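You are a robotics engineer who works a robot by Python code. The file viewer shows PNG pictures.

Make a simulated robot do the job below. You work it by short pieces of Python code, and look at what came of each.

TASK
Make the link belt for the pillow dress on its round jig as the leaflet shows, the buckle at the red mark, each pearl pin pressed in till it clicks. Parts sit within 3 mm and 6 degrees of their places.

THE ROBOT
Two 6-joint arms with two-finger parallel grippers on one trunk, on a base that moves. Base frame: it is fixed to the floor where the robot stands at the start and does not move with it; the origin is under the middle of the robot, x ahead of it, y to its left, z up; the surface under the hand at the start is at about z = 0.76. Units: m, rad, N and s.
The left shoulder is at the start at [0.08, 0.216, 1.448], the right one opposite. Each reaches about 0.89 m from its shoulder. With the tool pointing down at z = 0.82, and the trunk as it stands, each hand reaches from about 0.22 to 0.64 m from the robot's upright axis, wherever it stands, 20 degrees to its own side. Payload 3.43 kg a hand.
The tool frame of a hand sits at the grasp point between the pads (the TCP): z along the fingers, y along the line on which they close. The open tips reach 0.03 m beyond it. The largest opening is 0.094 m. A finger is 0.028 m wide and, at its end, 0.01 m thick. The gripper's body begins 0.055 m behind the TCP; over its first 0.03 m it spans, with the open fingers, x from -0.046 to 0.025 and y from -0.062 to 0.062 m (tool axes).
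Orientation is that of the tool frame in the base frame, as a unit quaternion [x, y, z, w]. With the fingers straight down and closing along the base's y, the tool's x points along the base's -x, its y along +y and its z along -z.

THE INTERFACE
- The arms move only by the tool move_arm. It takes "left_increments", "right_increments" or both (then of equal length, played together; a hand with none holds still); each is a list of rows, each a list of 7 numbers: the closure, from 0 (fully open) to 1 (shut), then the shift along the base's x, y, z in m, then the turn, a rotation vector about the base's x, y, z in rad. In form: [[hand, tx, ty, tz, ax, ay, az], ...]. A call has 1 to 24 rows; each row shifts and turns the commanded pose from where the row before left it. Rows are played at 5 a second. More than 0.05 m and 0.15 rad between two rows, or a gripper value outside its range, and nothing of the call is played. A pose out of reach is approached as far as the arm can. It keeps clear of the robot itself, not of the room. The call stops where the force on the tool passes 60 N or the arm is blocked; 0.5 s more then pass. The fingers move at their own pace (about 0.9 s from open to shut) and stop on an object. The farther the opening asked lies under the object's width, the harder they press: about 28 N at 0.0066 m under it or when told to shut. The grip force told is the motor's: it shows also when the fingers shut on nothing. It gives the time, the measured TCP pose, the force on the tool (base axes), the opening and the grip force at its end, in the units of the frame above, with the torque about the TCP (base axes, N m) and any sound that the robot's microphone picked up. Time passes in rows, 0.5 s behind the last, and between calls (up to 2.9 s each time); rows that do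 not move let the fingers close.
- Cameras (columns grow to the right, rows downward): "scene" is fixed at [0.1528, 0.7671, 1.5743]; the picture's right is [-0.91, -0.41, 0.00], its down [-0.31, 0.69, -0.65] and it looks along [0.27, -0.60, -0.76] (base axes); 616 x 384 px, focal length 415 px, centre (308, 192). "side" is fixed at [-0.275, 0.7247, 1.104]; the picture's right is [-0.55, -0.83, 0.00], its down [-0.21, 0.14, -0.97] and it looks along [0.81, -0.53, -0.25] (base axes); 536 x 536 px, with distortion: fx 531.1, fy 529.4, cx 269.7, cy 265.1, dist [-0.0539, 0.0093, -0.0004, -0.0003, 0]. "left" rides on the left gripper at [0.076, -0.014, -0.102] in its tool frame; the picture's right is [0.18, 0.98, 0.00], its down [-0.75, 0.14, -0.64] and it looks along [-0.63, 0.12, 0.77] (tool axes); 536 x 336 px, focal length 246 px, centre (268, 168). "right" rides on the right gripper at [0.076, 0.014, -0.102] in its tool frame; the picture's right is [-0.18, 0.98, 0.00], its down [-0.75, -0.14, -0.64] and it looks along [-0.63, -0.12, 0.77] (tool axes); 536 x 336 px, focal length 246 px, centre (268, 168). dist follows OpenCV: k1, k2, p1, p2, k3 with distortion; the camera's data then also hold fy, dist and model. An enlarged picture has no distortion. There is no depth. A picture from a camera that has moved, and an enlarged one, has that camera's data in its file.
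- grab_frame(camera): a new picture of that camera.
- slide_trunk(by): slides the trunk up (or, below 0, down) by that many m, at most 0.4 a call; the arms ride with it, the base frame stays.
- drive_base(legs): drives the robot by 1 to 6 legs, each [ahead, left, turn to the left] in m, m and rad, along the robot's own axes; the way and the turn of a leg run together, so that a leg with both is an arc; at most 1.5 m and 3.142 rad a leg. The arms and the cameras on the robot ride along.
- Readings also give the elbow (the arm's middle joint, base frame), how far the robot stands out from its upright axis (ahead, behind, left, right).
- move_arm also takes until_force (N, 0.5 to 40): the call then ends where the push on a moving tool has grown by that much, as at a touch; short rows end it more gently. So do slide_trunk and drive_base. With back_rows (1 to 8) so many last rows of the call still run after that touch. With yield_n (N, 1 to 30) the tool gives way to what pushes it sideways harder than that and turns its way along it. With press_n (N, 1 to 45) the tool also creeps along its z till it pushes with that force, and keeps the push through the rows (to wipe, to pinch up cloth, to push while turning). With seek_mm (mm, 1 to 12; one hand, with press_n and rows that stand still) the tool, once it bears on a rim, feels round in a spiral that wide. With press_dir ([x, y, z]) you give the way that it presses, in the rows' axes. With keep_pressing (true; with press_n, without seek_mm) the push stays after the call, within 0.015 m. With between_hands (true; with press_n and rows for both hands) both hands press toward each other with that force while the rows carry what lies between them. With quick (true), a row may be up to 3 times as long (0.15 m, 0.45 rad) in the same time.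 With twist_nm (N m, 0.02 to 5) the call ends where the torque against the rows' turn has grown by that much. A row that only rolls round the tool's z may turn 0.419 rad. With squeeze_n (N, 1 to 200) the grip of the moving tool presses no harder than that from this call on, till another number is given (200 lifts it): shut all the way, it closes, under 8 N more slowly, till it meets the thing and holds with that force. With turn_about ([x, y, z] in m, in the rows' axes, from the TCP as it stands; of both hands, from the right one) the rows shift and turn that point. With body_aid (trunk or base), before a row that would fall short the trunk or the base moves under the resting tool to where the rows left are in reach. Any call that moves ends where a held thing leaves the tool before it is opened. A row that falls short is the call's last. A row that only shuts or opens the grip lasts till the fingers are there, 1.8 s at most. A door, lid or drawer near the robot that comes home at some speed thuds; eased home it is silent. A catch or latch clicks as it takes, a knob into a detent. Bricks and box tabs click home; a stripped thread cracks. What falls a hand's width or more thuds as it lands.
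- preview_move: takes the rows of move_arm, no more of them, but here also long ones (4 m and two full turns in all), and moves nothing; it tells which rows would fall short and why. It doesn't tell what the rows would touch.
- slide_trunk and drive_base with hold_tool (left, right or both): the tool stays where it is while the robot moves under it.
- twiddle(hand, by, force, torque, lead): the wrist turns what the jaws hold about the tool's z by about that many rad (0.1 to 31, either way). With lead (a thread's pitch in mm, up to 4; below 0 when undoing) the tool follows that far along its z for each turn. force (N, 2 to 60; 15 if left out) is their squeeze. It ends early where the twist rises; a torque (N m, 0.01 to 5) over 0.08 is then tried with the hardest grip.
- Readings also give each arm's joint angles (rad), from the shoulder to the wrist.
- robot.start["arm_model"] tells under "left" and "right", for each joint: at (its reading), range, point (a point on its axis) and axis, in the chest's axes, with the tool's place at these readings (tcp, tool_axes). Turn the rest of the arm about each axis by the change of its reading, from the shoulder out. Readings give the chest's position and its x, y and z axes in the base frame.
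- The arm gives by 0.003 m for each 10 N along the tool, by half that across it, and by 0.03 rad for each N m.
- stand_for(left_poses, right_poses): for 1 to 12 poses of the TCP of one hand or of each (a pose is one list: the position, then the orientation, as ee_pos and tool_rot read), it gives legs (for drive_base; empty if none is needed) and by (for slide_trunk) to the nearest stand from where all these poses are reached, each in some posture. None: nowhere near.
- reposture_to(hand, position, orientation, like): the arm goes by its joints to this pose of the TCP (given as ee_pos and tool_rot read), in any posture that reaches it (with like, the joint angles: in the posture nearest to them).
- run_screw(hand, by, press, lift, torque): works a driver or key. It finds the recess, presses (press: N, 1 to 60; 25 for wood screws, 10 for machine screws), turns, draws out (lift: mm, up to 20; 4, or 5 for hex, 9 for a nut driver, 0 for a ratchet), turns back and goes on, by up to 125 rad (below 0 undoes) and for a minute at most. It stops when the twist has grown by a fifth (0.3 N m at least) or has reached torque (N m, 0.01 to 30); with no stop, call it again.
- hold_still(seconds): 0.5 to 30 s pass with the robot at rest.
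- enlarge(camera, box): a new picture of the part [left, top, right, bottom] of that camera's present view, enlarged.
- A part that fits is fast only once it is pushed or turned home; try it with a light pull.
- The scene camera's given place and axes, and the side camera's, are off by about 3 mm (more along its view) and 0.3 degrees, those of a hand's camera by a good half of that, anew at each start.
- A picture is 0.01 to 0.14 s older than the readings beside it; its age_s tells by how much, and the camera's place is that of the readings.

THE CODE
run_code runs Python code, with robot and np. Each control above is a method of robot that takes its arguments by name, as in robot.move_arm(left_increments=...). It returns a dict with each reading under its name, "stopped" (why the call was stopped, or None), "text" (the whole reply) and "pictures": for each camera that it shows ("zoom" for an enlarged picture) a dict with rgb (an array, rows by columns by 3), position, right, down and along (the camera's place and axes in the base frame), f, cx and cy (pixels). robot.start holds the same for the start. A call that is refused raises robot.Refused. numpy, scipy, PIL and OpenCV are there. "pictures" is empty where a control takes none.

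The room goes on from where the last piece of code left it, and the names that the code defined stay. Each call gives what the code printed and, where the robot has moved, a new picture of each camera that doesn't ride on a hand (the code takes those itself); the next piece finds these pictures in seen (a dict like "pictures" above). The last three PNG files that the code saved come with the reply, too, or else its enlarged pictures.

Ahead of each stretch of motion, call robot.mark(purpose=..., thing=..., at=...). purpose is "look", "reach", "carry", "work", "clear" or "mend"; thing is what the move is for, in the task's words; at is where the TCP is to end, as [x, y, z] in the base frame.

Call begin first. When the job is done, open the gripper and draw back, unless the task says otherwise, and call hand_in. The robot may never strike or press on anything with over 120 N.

Request:
begin()

```text
The code runs in /workdir/runs/start0.
clock: 0.0
left_ee_pos: [0.4168, 0.4668, 0.9882]
left_tool_rot: [0.0, 1.0, 0.0, 0.0]
left_wrist_force: [-0.5, -0.7, -0.4]
left_ft_torque: [-0.01, 0.03, 0.03]
left_gripper_width: 0.0939
left_gripper_force: 0.0
left_joint angles: [0.641, 0.216, 0.0, 1.759, 0.0, -1.974, -0.641]
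left_elbow: [0.1712, 0.2828, 1.1033]
right_ee_pos: [0.5322, 0.0017, 0.987]
right_tool_rot: [0.0, 1.0, 0.001, 0.0]
right_wrist_force: [0.3, 1.4, 0.4]
right_ft_torque: [-0.02, -0.03, 0.02]
right_gripper_width: 0.0941
right_gripper_force: 0.1
right_joint angles: [-0.447, 0.433, 0.0, 1.436, 0.0, -1.869, 0.447]
right_elbow: [0.2498, -0.137, 1.1355]
trunk travel left (down, up): [-0.78, 0.06]
robot x, y, heading: [0.0036, 0.0012, -0.001]
stands out: [0.582, 0.332, 0.529, 0.309]
chest position: [0.0001, -0.0006, 1.4477]
chest axes: [[1.0, 0.0, -0.0002], [0.0, 1.0, -0.0001], [0.0002, 0.0001, 1.0]]
at 0 s; pictures: scene, side
```

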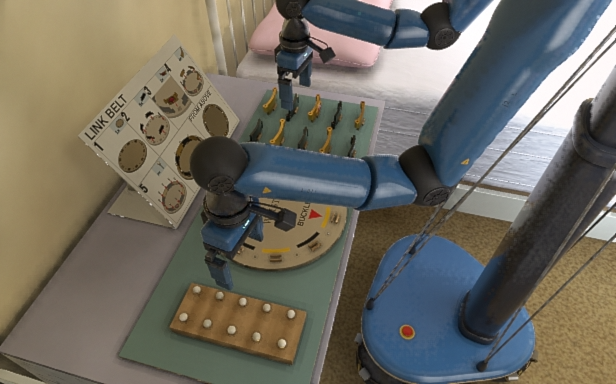

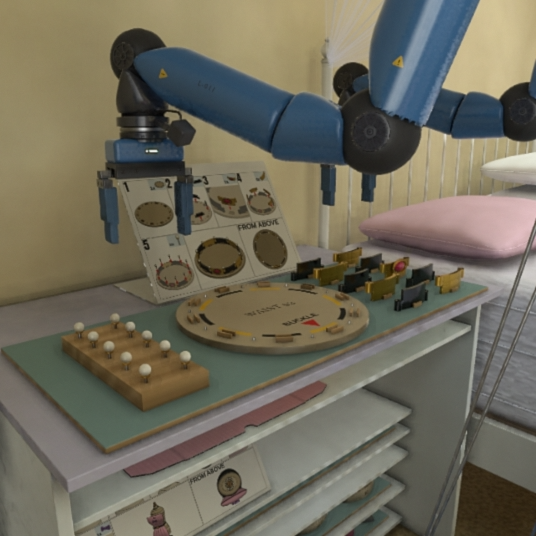

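```python
import json
from PIL import Image
print({k:(v if k not in('pictures',) else list(v)) for k,v in robot.start.items() if k!='text'})
def save(p,name,scale=1):
    im=Image.fromarray(p['rgb'])
    if scale!=1: im=im.resize((int(im.width*scale),int(im.height*scale)),Image.LANCZOS)
    im.save(name)
r=robot.enlarge(camera='side',box=[115,155,305,310]); save(r['pictures']['zoom'],'a.png'); print({k:v for k,v in r['pictures']['zoom'].items() if k!='rgb'}, r['pictures']['zoom']['rgb'].shape)
r=robot.enlarge(camera='scene',box=[70,30,250,235]); save(r['pictures']['zoom'],'b.png')
```

```text
{'stopped': None, 'clock': 0.0, 'left_ee_pos': [0.4168, 0.4668, 0.9882], 'left_tool_rot': [0.0, 1.0, 0.0, 0.0], 'left_wrist_force': [-0.5, -0.7, -0.4], 'left_ft_torque': [-0.01, 0.03, 0.03], 'left_gripper_width': 0.0939, 'left_gripper_force': 0.0, 'left_joint angles': [0.641, 0.216, 0.0, 1.759, 0.0, -1.974, -0.641], 'left_elbow': [0.1712, 0.2828, 1.1033], 'right_ee_pos': [0.5322, 0.0017, 0.987], 'right_tool_rot': [0.0, 1.0, 0.001, 0.0], 'right_wrist_force': [0.3, 1.4, 0.4], 'right_ft_torque': [-0.02, -0.03, 0.02], 'right_gripper_width': 0.0941, 'right_gripper_force': 0.1, 'right_joint angles': [-0.447, 0.433, 0.0, 1.436, 0.0, -1.869, 0.447], 'right_elbow': [0.2498, -0.137, 1.1355], 'trunk travel left (down, up)': [-0.78, 0.06], 'robot x, y, heading': [0.0036, 0.0012, -0.001], 'stands out': [0.582, 0.332, 0.529, 0.309], 'chest position': [0.0001, -0.0006, 1.4477], 'chest axes': [[1.0, 0.0, -0.0002], [0.0, 1.0, -0.0001], [0.0002, 0.0001, 1.0]], 'pictures': ['scene', 'right', 'left', 'side'], 'arm_model': {'left': {'at': [0.64036, 0.21607, 0.0, 1.75842, 0.0, -1.97449, -0.64036], 'range': [[-1.8675, 1.8675], [-1.15192, 2.16421], [0.0, 0.0], [0.03491, 2.56563], [-2.86234, 2.86234], [-2.00713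, 2.00713], [-3.00197, 3.00197]], 'point': [[0.0797, 0.2155, 0.1021], [0.0797, 0.2155, 0.0002], [0.0984, 0.2294, -0.1059], [0.1711, 0.2836, -0.3458], [0.2577, 0.3481, -0.3399], [0.4169, 0.4667, -0.255], [0.4169, 0.4667, -0.325]], 'axis': [[-0.0002, -0.0001, 1.0], [0.5975, -0.8019, 0.0001], [0.0, 0.0, 0.0], [0.5975, -0.8019, 0.0001], [-0.7373, -0.5494, -0.3931], [0.5975, -0.8019, 0.0], [-0.0002, -0.0001, 1.0]], 'slides': [False, False, False, False, False, False, False], 'tcp': [0.4169, 0.4667, -0.46], 'tool_axes': [[-1.0, 0.0, -0.0002], [0.0, 1.0, 0.0001], [0.0002, 0.0001, -1.0]]}, 'right': {'at': [-0.44646, 0.43354, 0.0, 1.43571, 0.0, -1.86925, 0.44646], 'range': [[-1.8675, 1.8675], [-1.15192, 2.16421], [0.0, 0.0], [0.03491, 2.56563], [-2.86234, 2.86234], [-2.00713, 2.00713], [-3.00197, 3.00197]], 'point': [[0.0797, -0.2158, 0.1021], [0.0797, -0.2158, 0.0002], [0.1209, -0.196, -0.0985], [0.2474, -0.1355, -0.3131], [0.3448, -0.0889, -0.3186], [0.5309, 0.0002, -0.255], [0.531, 0.0003, -0.325]], 'axis': [[0.0002, 0.0001, -1.0], [0.4318, -0.902, 0.0], [0.0, 0.0, 0.0], [0.4318, -0.902, 0.0], [0.862, 0.4127, 0.2943], [0.4318, -0.902, 0.0001], [0.0003, 0.0001, -1.0]], 'slides': [False, False, False, False, False, False, False], 'tcp': [0.531, 0.0003, -0.46], 'tool_axes': [[-1.0, 0.0001, -0.0003], [0.0001, 1.0, 0.0001], [0.0003, 0.0001, -1.0]]}}}
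{'position': array([-0.275 ,  0.7247,  1.104 ]), 'right': array([-0.5505, -0.8348,  0.    ]), 'down': array([-0.2091,  0.1379, -0.9681]), 'along': array([ 0.8082, -0.533 , -0.2505]), 'f': 1489.9, 'cx': 436.5, 'cy': 360.3, 'age_s': 0.117} (536, 536, 3)
at 0 s; pictures: a.png, b.png
```

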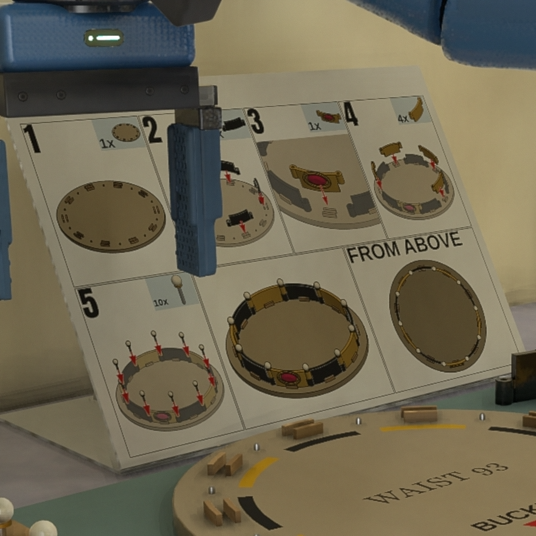

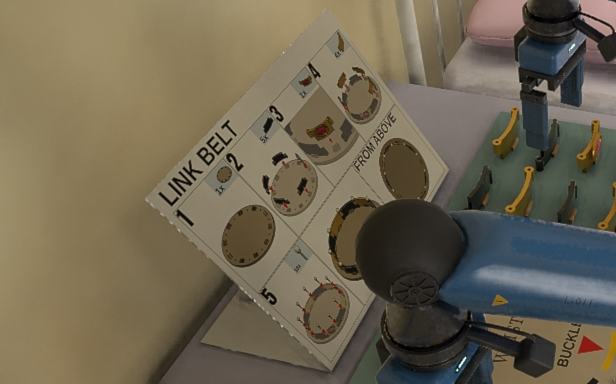

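```python
r=robot.grab_frame(camera='left'); save(r['pictures']['left'],'a.png',2); PL=r['pictures']['left']
r=robot.grab_frame(camera='right'); save(r['pictures']['right'],'b.png',2); PR=r['pictures']['right']
print({k:v for k,v in PL.items() if k!='rgb'});print({k:v for k,v in PR.items() if k!='rgb'})
r=robot.enlarge(camera='side',box=[280,230,480,330]); save(r['pictures']['zoom'],'c.png',2)
```

```text
{'position': array([0.3419, 0.453 , 1.0897]), 'right': array([-1.858e-01,  9.826e-01, -8.000e-04]), 'down': array([0.7532, 0.143 , 0.642 ]), 'along': array([ 0.631 ,  0.1187, -0.7667]), 'f': 246.1, 'cx': 268.0, 'cy': 168.0, 'age_s': 0.048}
{'position': array([0.4539, 0.0139, 1.0907]), 'right': array([ 1.842e-01,  9.829e-01, -1.000e-04]), 'down': array([ 0.7541, -0.1413,  0.6414]), 'along': array([ 0.6304, -0.1182, -0.7672]), 'f': 246.1, 'cx': 268.0, 'cy': 168.0, 'age_s': 0.025}
at 0 s; pictures: a.png, b.png, c.png
```

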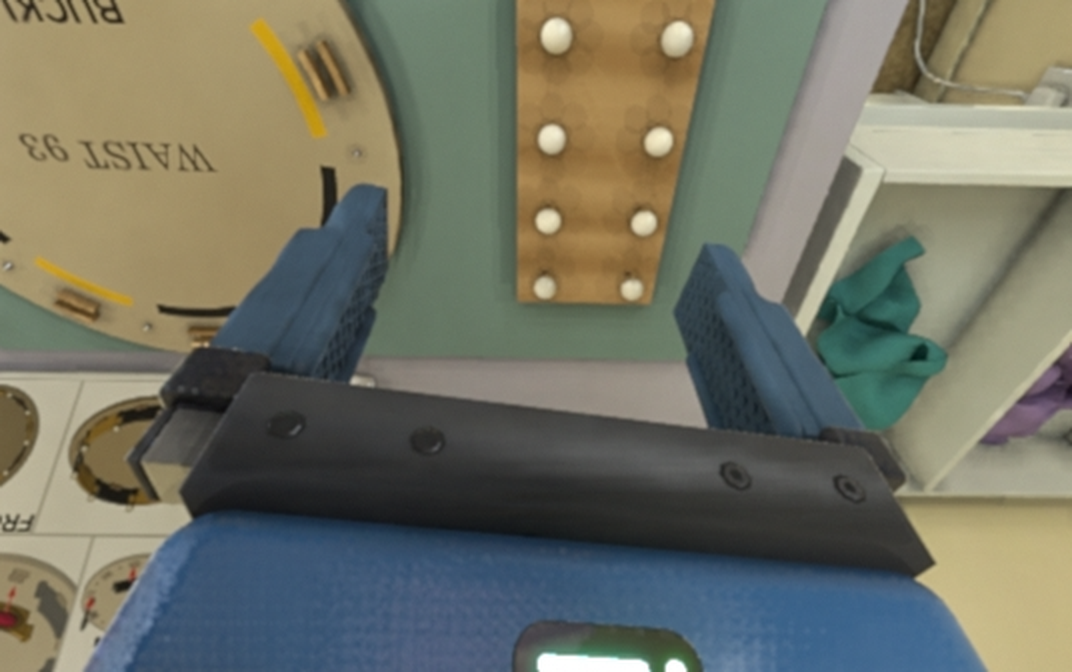

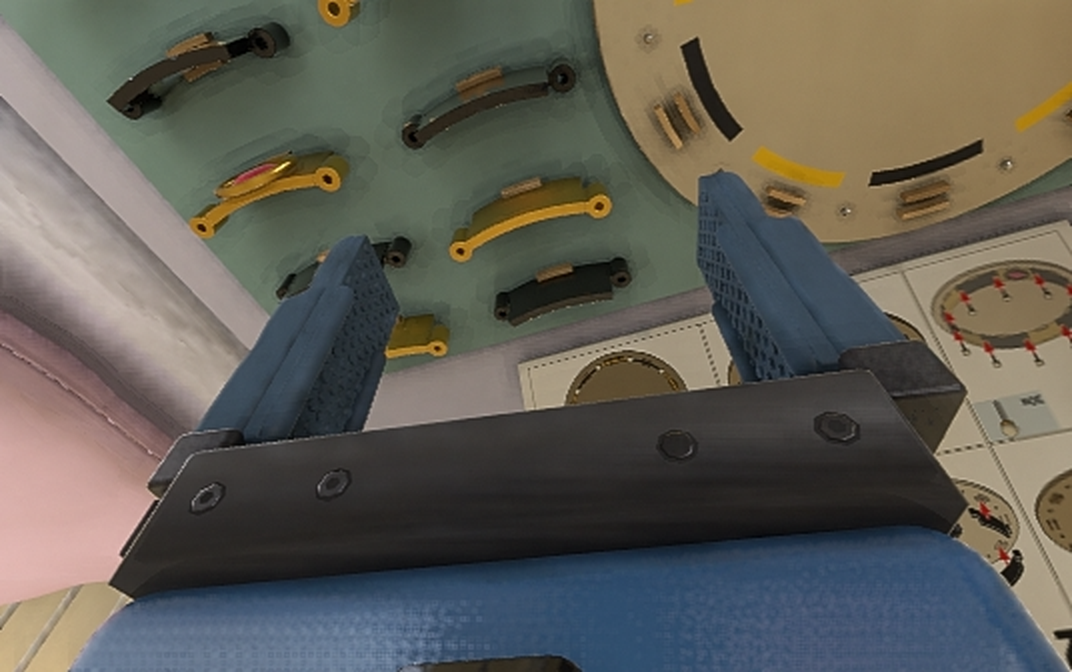

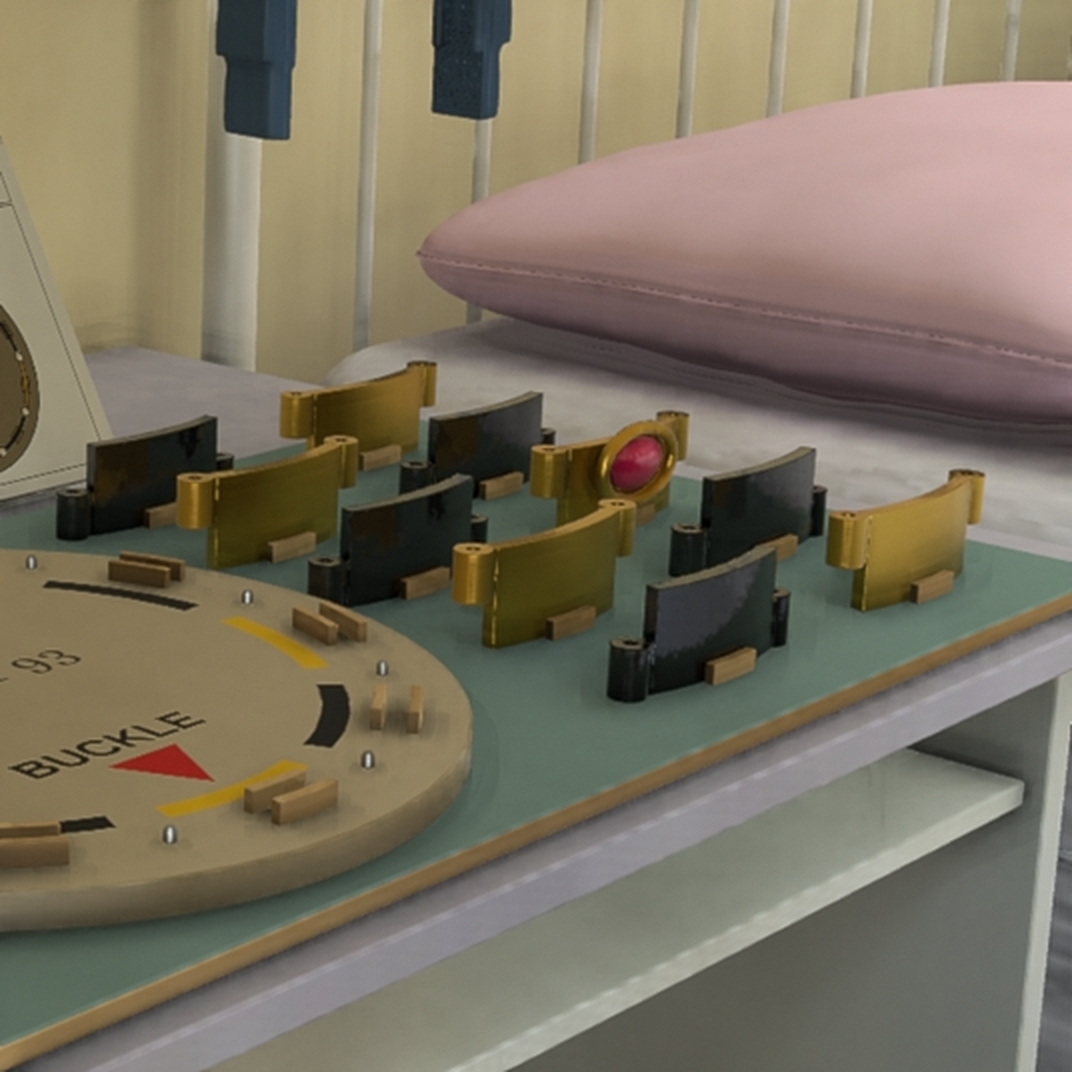

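```python
def zoom(cam,box,name=None,scale=1):
    r=robot.enlarge(camera=cam,box=box); p=r['pictures']['zoom']
    if name: save(p,name,scale)
    return p
Zj=zoom('side',[170,220,380,400],'a.png',2)
Zp=zoom('side',[55,290,220,420],'b.png',2)
Zl=zoom('side',[185,215,255,285],'c.png',2)
```

```text
at 0 s; pictures: a.png, b.png, c.png
```

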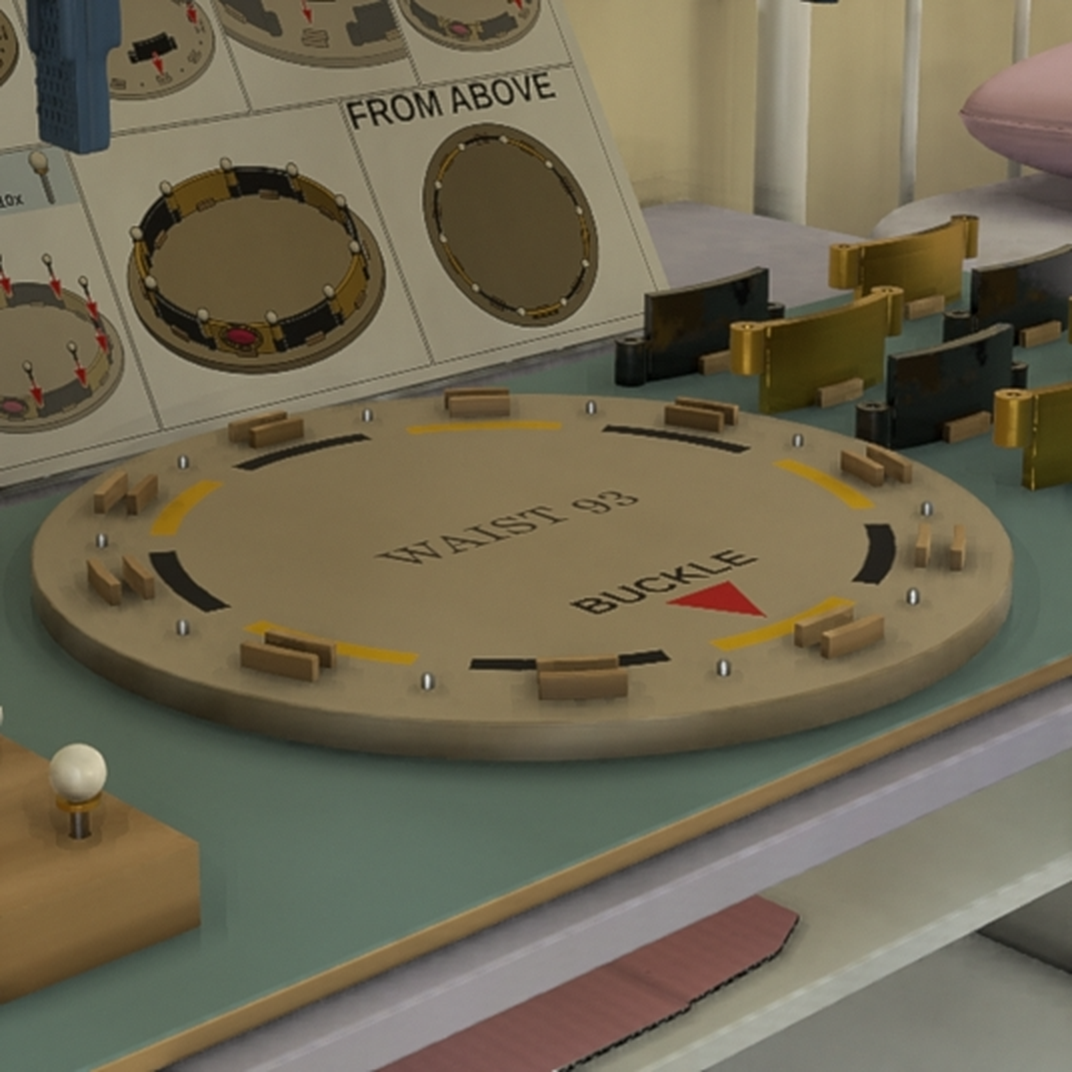

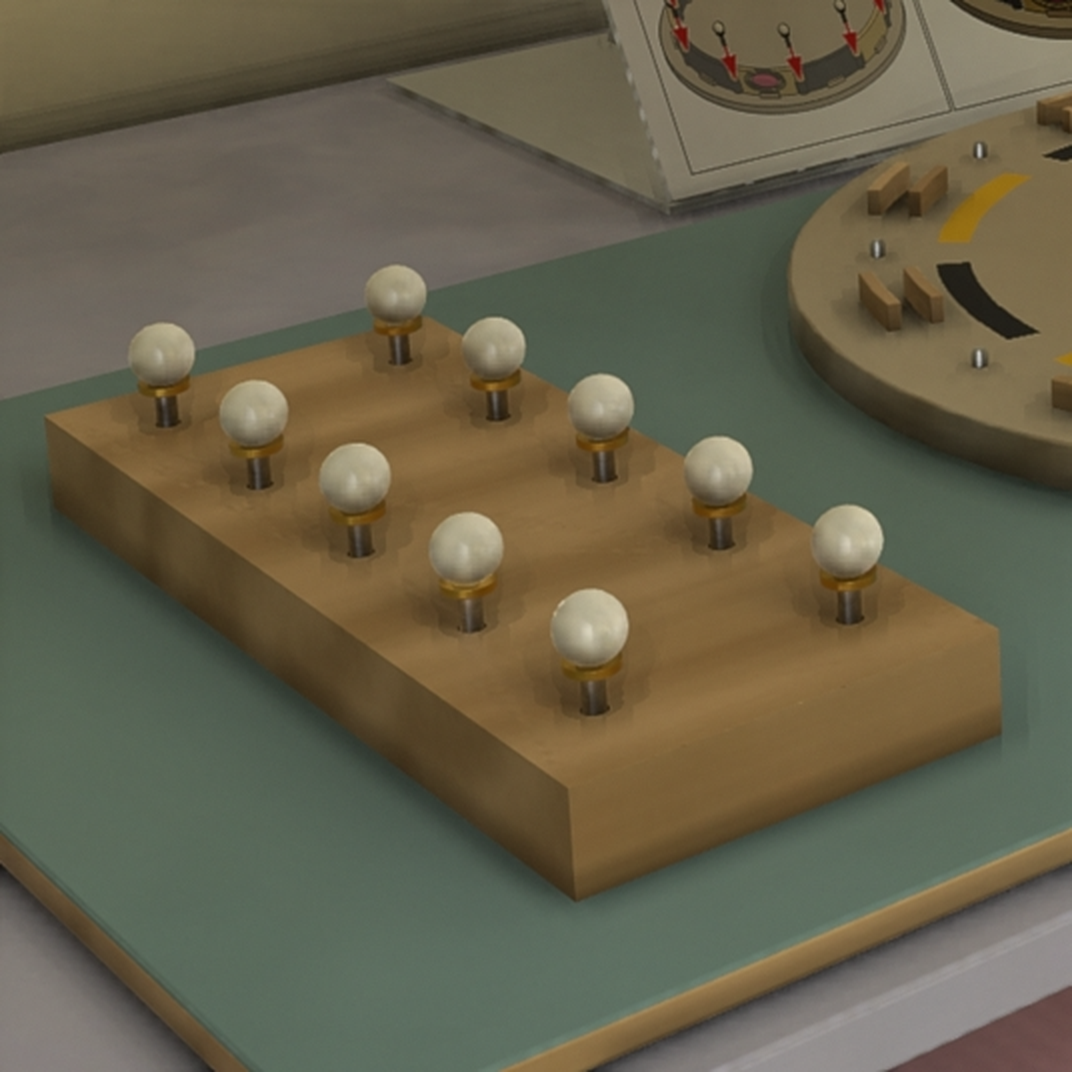

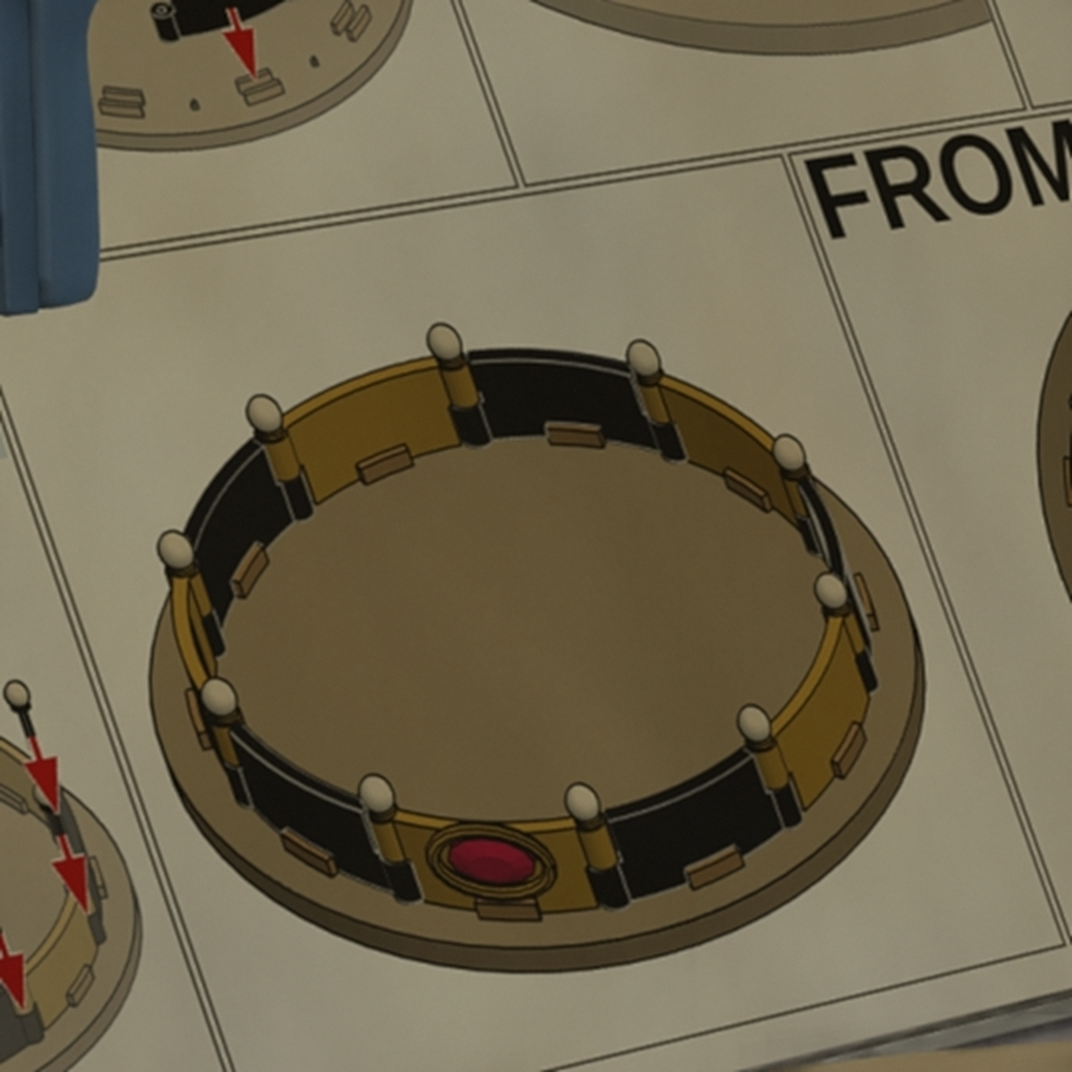

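```python
zoom('side',[200,170,290,260],'a.png',2)
zoom('scene',[110,50,210,150],'b.png',2)
zoom('side',[135,230,205,300],'c.png',2)
```

```text
at 0 s; pictures: a.png, b.png, c.png
```

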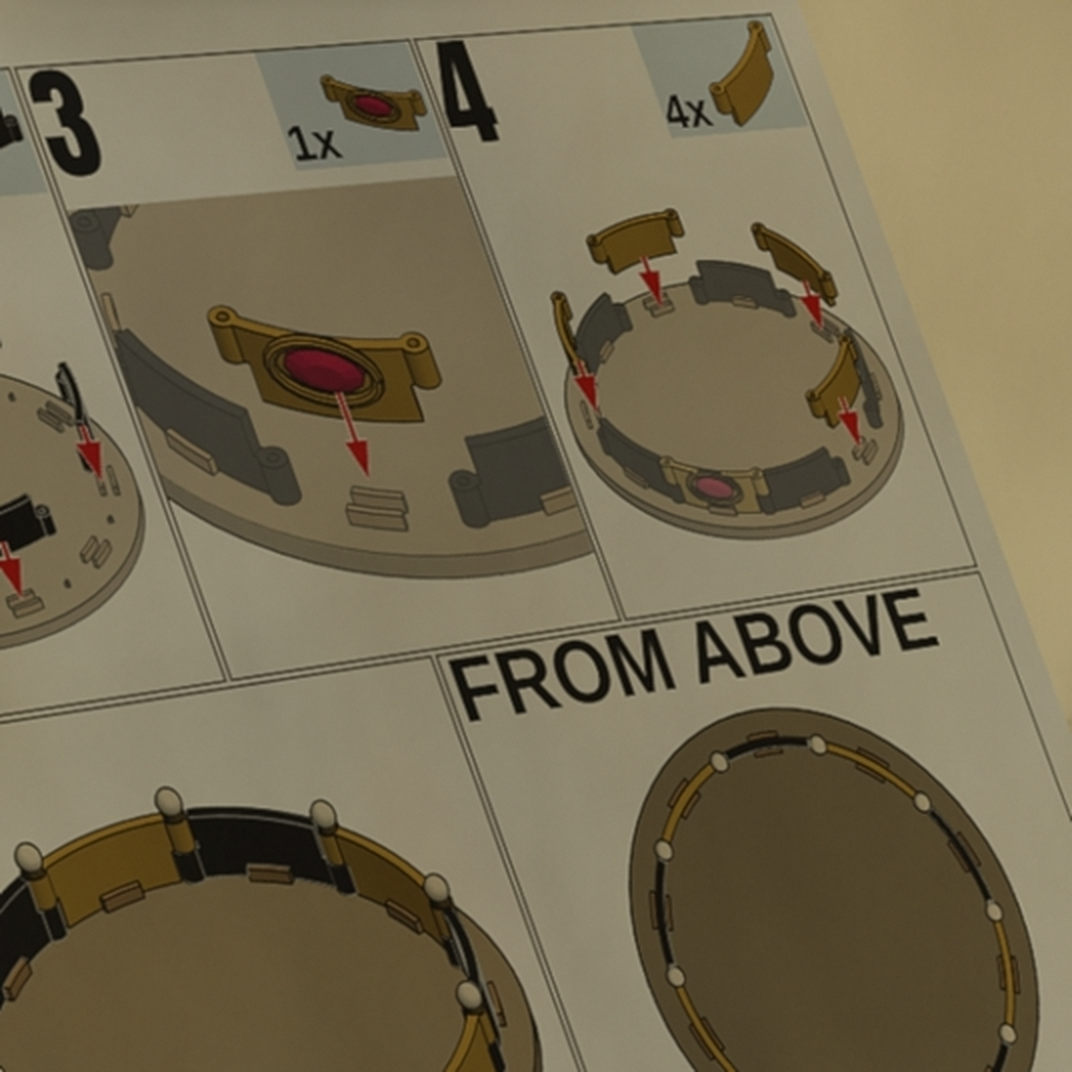

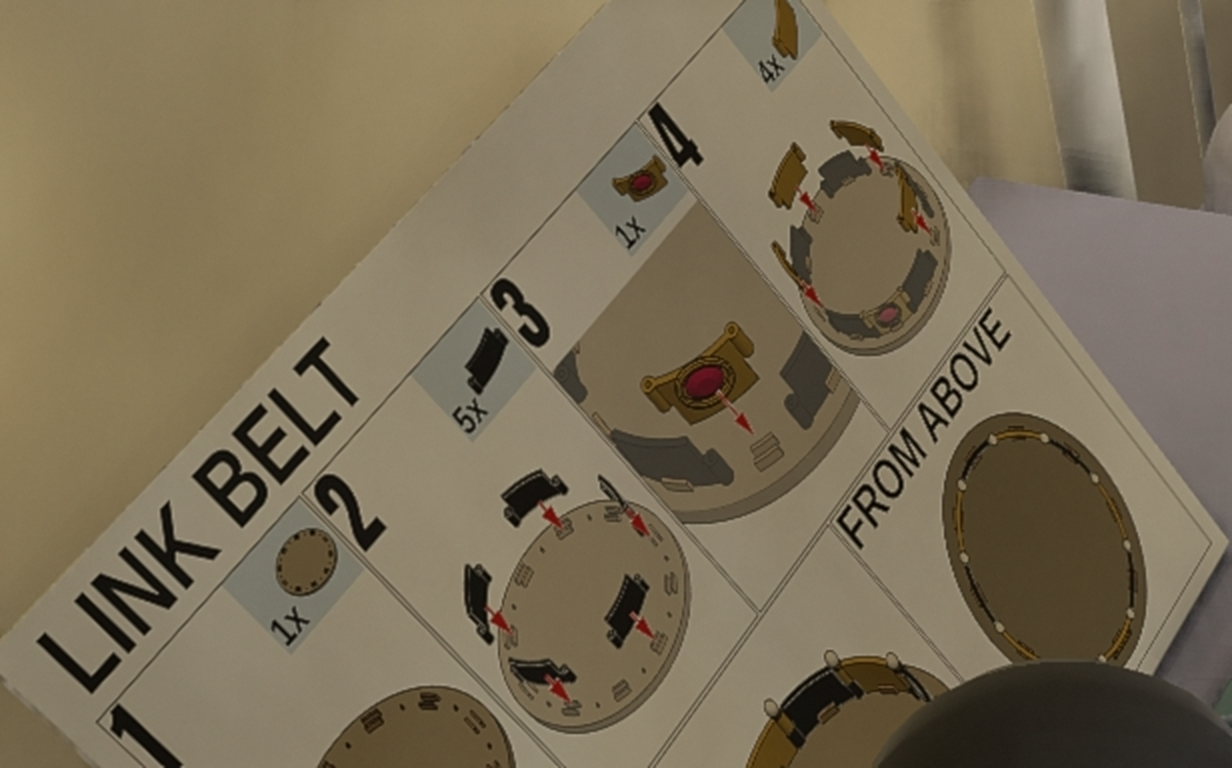

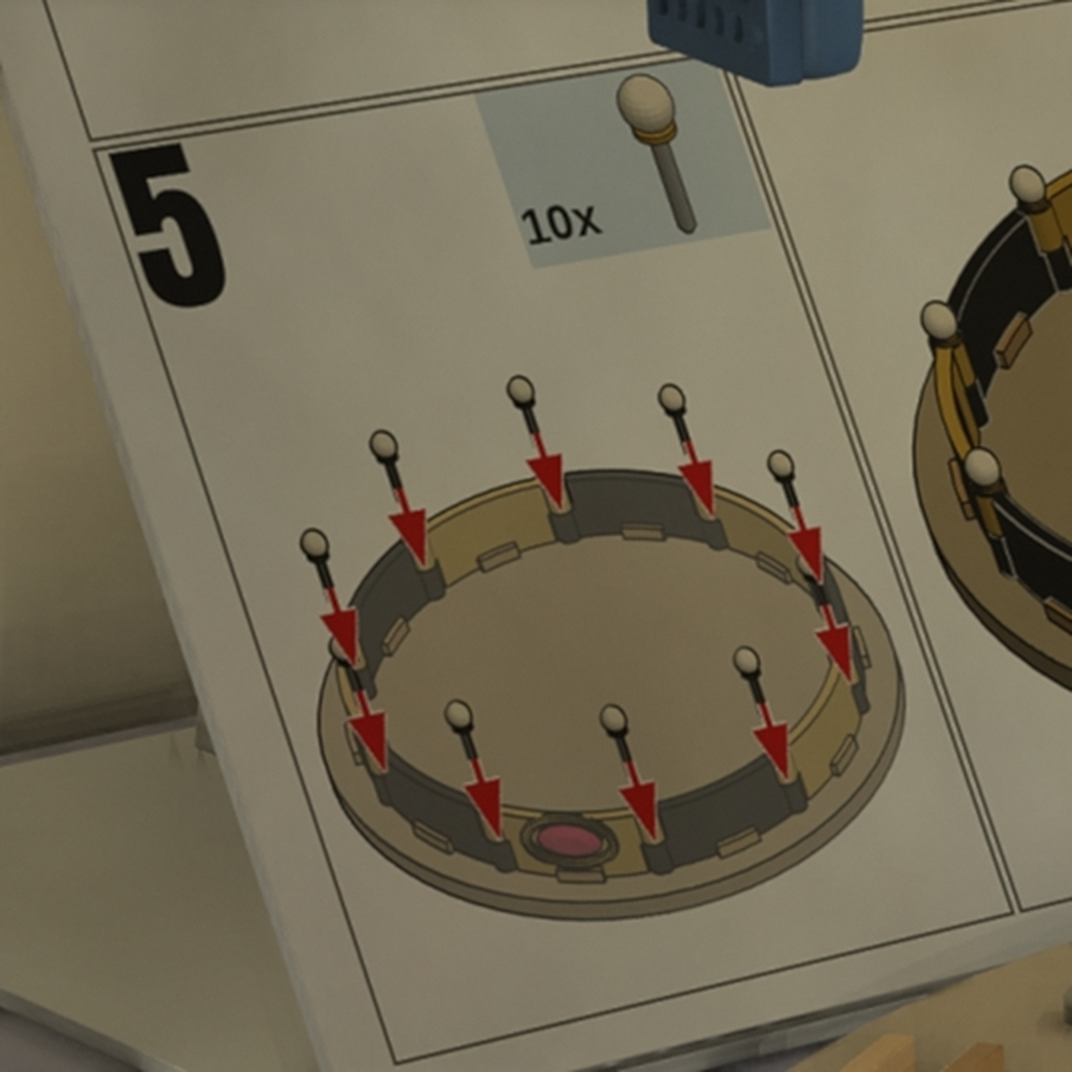

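```python
def ray(p,u,v):
    d=p['along']+p['right']*(u-p['cx'])/p['f']+p['down']*(v-p['cy'])/p['f']
    return np.array(p['position'],float), d/np.linalg.norm(d)
def onz(p,u,v,z):
    o,d=ray(p,u,v); return o+d*(z-o[2])/d[2]
def proj(p,X):
    X=np.asarray(X,float)-p['position']
    w=X@p['along']
    return np.stack([p['cx']+p['f']*(X@p['right'])/w, p['cy']+p['f']*(X@p['down'])/w],-1)
def tri(obs):
    A=np.zeros((3,3));b=np.zeros(3)
    for p,u,v in obs:
        o,d=ray(p,u,v);M=np.eye(3)-np.outer(d,d);A+=M;b+=M@o
    X=np.linalg.solve(A,b)
    return X,[np.linalg.norm(np.cross(X-ray(p,u,v)[0],ray(p,u,v)[1])) for p,u,v in obs]
S1=zoom('scene',[225,195,365,282],'a.png',2)
S2=zoom('scene',[235,80,385,173],'b.png',2)
S3=zoom('scene',[160,275,320,375],'c.png',2)
for p in (S1,S2,S3): print(p['f'],p['cx'],p['cy'],p['rgb'].shape)
```

```text
1825.7 365.2 -12.6 (384, 616, 3)
1704.0 299.8 461.0 (384, 616, 3)
1593.3 569.1 -318.7 (384, 616, 3)
at 0 s; pictures: a.png, b.png, c.png
```

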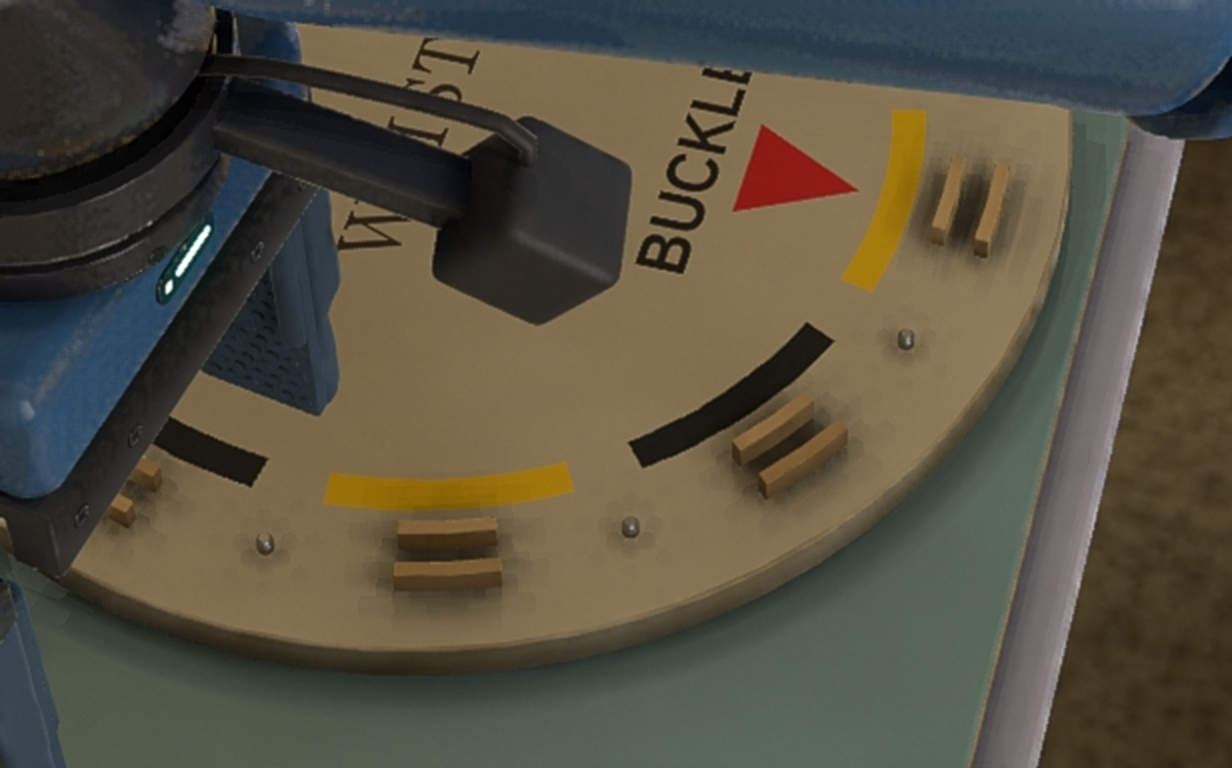

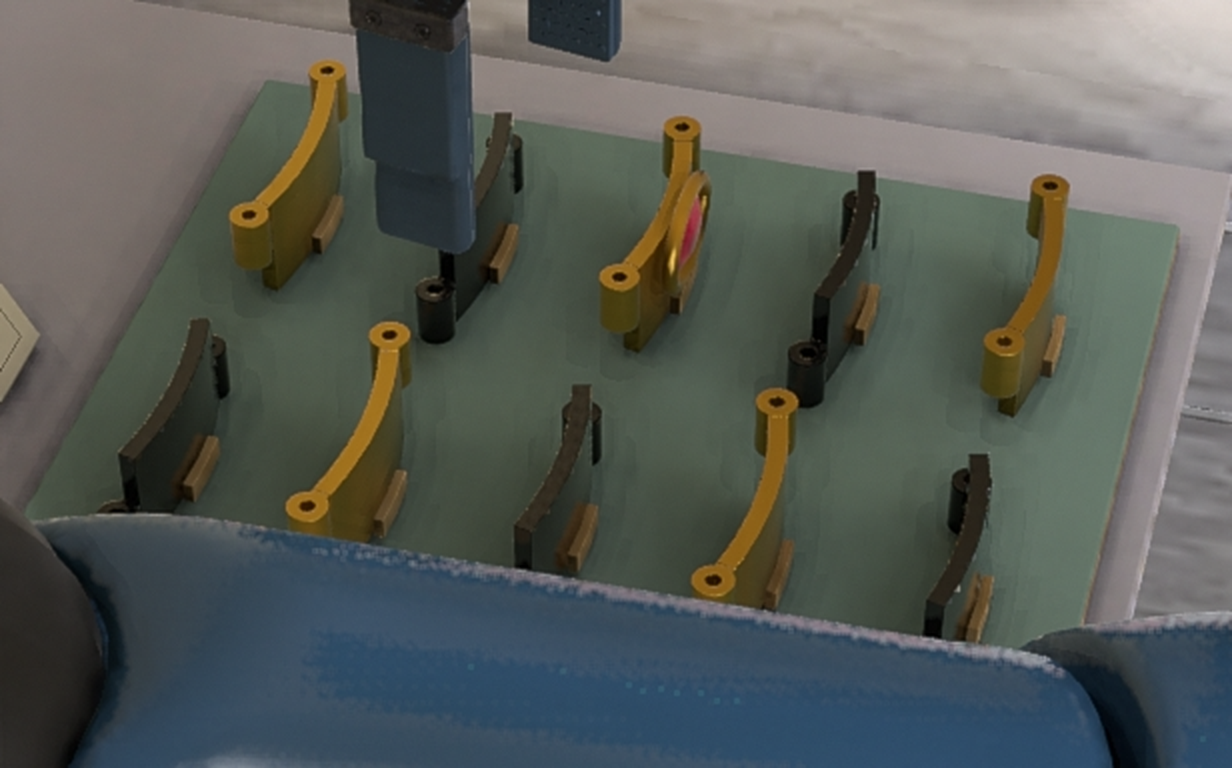

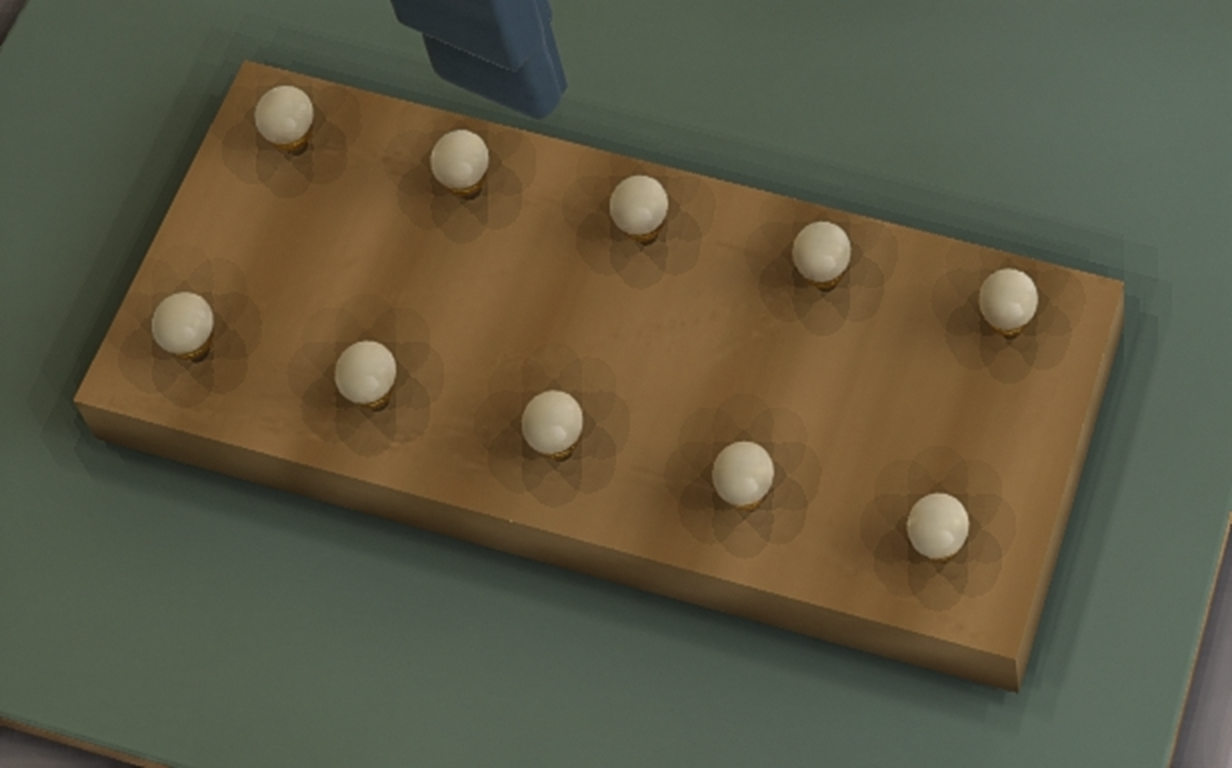

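```python
R1=zoom('right',[40,0,330,182],'a.png',2)
R2=zoom('right',[290,0,536,154],'b.png',2)
L1=zoom('left',[0,0,290,182],'c.png',2)
for p in (R1,R2,L1): print(p['f'],p['cx'],p['cy'],p['rgb'].shape)
```

```text
454.4 421.2 310.2 (336, 536, 3)
536.3 -47.9 366.0 (336, 536, 3)
454.4 494.8 310.2 (336, 536, 3)
at 0 s; pictures: a.png, b.png, c.png
```

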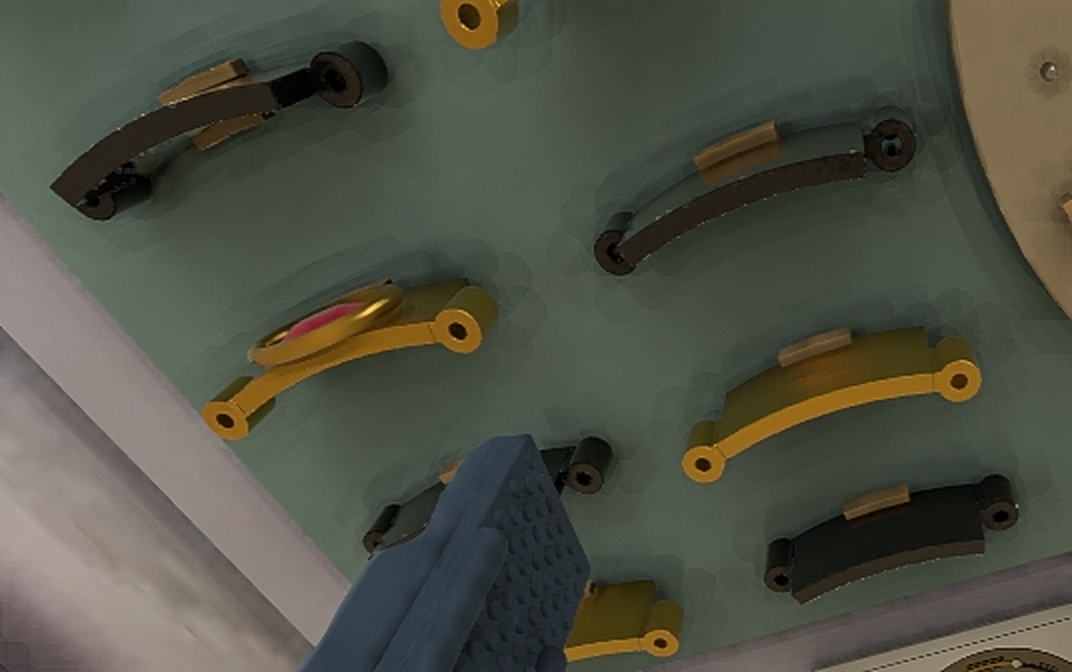

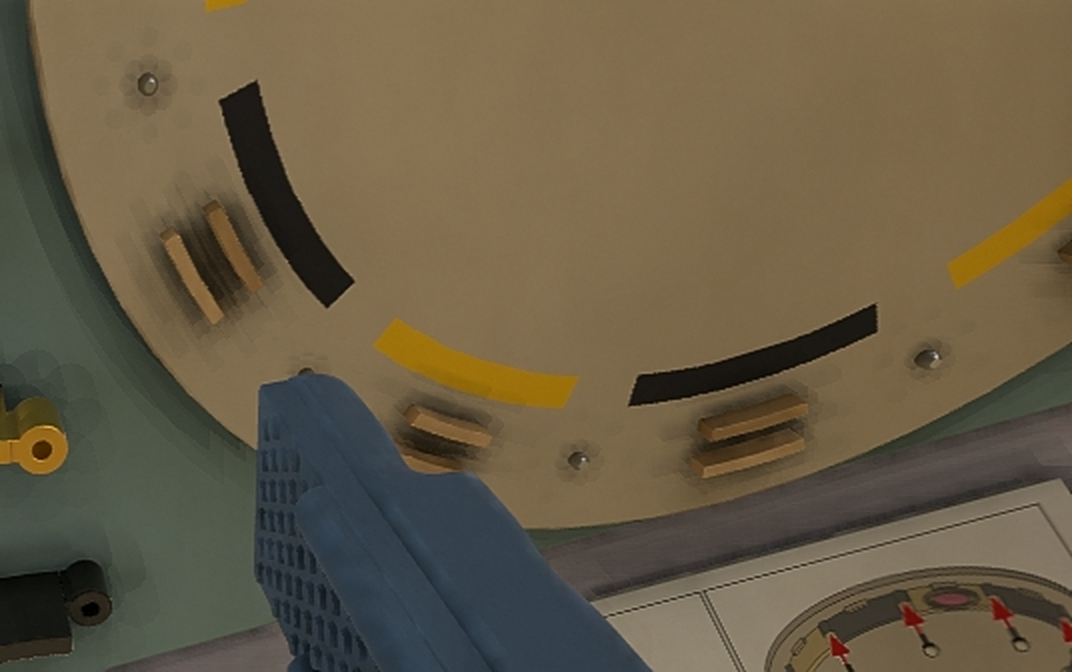

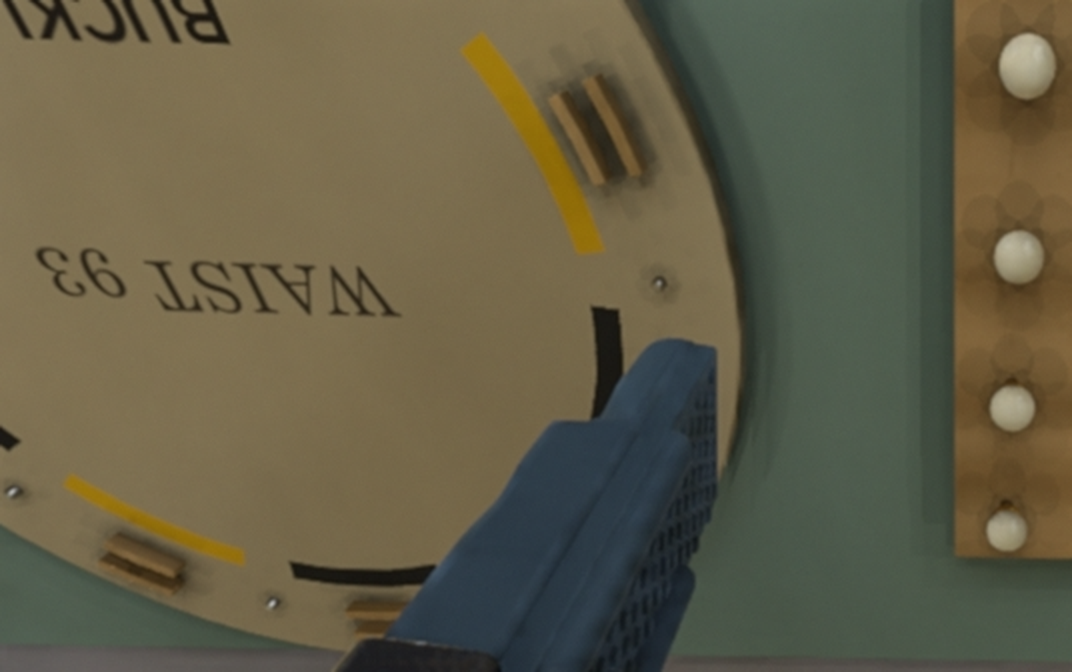

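```python
np.set_printoptions(precision=4,suppress=True,linewidth=160)
h=lambda p,u,v:(p,u/2,v/2)
# studs in side zoom Zj
stud_side=[(723,667),(912,596),(926,508),(797,440),(591,407),(367,414),(183,462),(101,540),(183,627),(428,681)]
for s in stud_side: print(s,onz(Zj,s[0]/2,s[1]/2,0.777))
print('tri studs')
print(tri([h(Zj,723,667),h(S1,906,339)]))
print(tri([h(Zj,428,681),h(S1,630,527)]))
print(tri([h(Zj,183,627),h(S1,265,544),h(L1,659,283)]))
print(tri([h(Zj,797,440),h(R2,148,84)]))
print(tri([h(Zj,926,508),h(R2,148,84)]))
print(tri([h(Zj,591,407),h(R2,578,460)]))
print(tri([h(Zj,367,414),h(R2,928,358),h(L1,14,491)]))
print(tri([h(Zj,183,462),h(L1,272,603)]))
print('pearls')
ps=[(396,294),(493,348),(601,406),(718,469),(847,540),(161,354),(254,413),(355,478),(466,548),(590,627)]
pc=[(284,114),(460,159),(639,205),(822,251),(1009,298),(183,323),(366,372),(552,422),(743,473),(938,525)]
for a,b in zip(ps,pc): print(tri([h(Zp,*a),h(S3,*b)]))
print('gold holes')
print(tri([h(S2,620,277),h(R1,458,330)]),tri([h(S2,682,127),h(R1,226,420)]))
print(tri([h(S2,307,506),h(R1,959,381)]),tri([h(S2,390,334),h(R1,703,464)]))
```

```text
(723, 667) [0.3579 0.2254 0.777 ]
(912, 596) [0.3729 0.1323 0.777 ]
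(926, 508) [0.4402 0.0654 0.777 ]
(797, 440) [0.5333 0.0515 0.777 ]
(591, 407) [0.6175 0.0944 0.777 ]
(367, 414) [0.6608 0.1786 0.777 ]
(183, 462) [0.6443 0.2727 0.777 ]
(101, 540) [0.5778 0.3392 0.777 ]
(183, 627) [0.484  0.3534 0.777 ]
(428, 681) [0.3998 0.31   0.777 ]
tri studs
(array([0.3354, 0.244 , 0.7885]), [np.float64(0.0007156293736465967), np.float64(0.000715629373646595)])
(array([0.3772, 0.3249, 0.7878]), [np.float64(0.0008794811024173166), np.float64(0.0008794811024173284)])
(array([0.464 , 0.3647, 0.7856]), [np.float64(0.0014040647125650476), np.float64(0.004088096699504817), np.float64(0.0043862674883755025)])
(array([0.5128, 0.0659, 0.7842]), [np.float64(0.001992253653846012), np.float64(0.001992253653846108)])
(array([0.4949, 0.0493, 0.7668]), [np.float64(0.026021417985239575), np.float64(0.026021417985239575)])
(array([0.5874, 0.1448, 0.8152]), [np.float64(0.03190777256651279), np.float64(0.031907772566512733)])
(array([0.5639, 0.2139, 0.8389]), [np.float64(0.035143882810273794), np.float64(0.025961925610511017), np.float64(0.036222629911511095)])
(array([0.6184, 0.2513, 0.7998]), [np.float64(0.03529200007803675), np.float64(0.03529200007803659)])
pearls
(array([0.5188, 0.4956, 0.8126]), [np.float64(0.0008663930581321106), np.float64(0.0008663930581321735)])
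(array([0.4698, 0.4879, 0.8127]), [np.float64(0.0007563614415933461), np.float64(0.0007563614415932728)])
(array([0.4209, 0.48  , 0.8128]), [np.float64(0.0009427361951678164), np.float64(0.0009427361951680086)])
(array([0.3719, 0.4721, 0.8131]), [np.float64(0.0008991284493579408), np.float64(0.0008991284493580757)])
(array([0.3231, 0.4642, 0.8131]), [np.float64(0.0007963576471248695), np.float64(0.0007963576471249729)])
(array([0.5094, 0.5543, 0.8126]), [np.float64(0.0007975179512129041), np.float64(0.0007975179512129759)])
(array([0.4605, 0.5463, 0.8125]), [np.float64(0.0008903336004451378), np.float64(0.0008903336004451797)])
(array([0.4118, 0.5384, 0.8124]), [np.float64(0.0009313058881233997), np.float64(0.0009313058881232405)])
(array([0.3628, 0.5307, 0.8129]), [np.float64(0.0009273303749852521), np.float64(0.0009273303749853445)])
(array([0.3139, 0.5227, 0.8128]), [np.float64(0.0009694953963506754), np.float64(0.0009694953963505416)])
gold holes
(array([ 0.5502, -0.1391,  0.7868]), [np.float64(0.0010510804374296403), np.float64(0.0010510804374298437)]) (array([ 0.5728, -0.2515,  0.771 ]), [np.float64(0.0004887629110148927), np.float64(0.0004887629110148445)])
(array([0.5929, 0.0277, 0.799 ]), [np.float64(0.0025900642654433904), np.float64(0.0025900642654433925)]) (array([ 0.6097, -0.0682,  0.7954]), [np.float64(0.002823281038001459), np.float64(0.0028232810380016686)])
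at 0 s; pictures: none, as the robot has not moved
```

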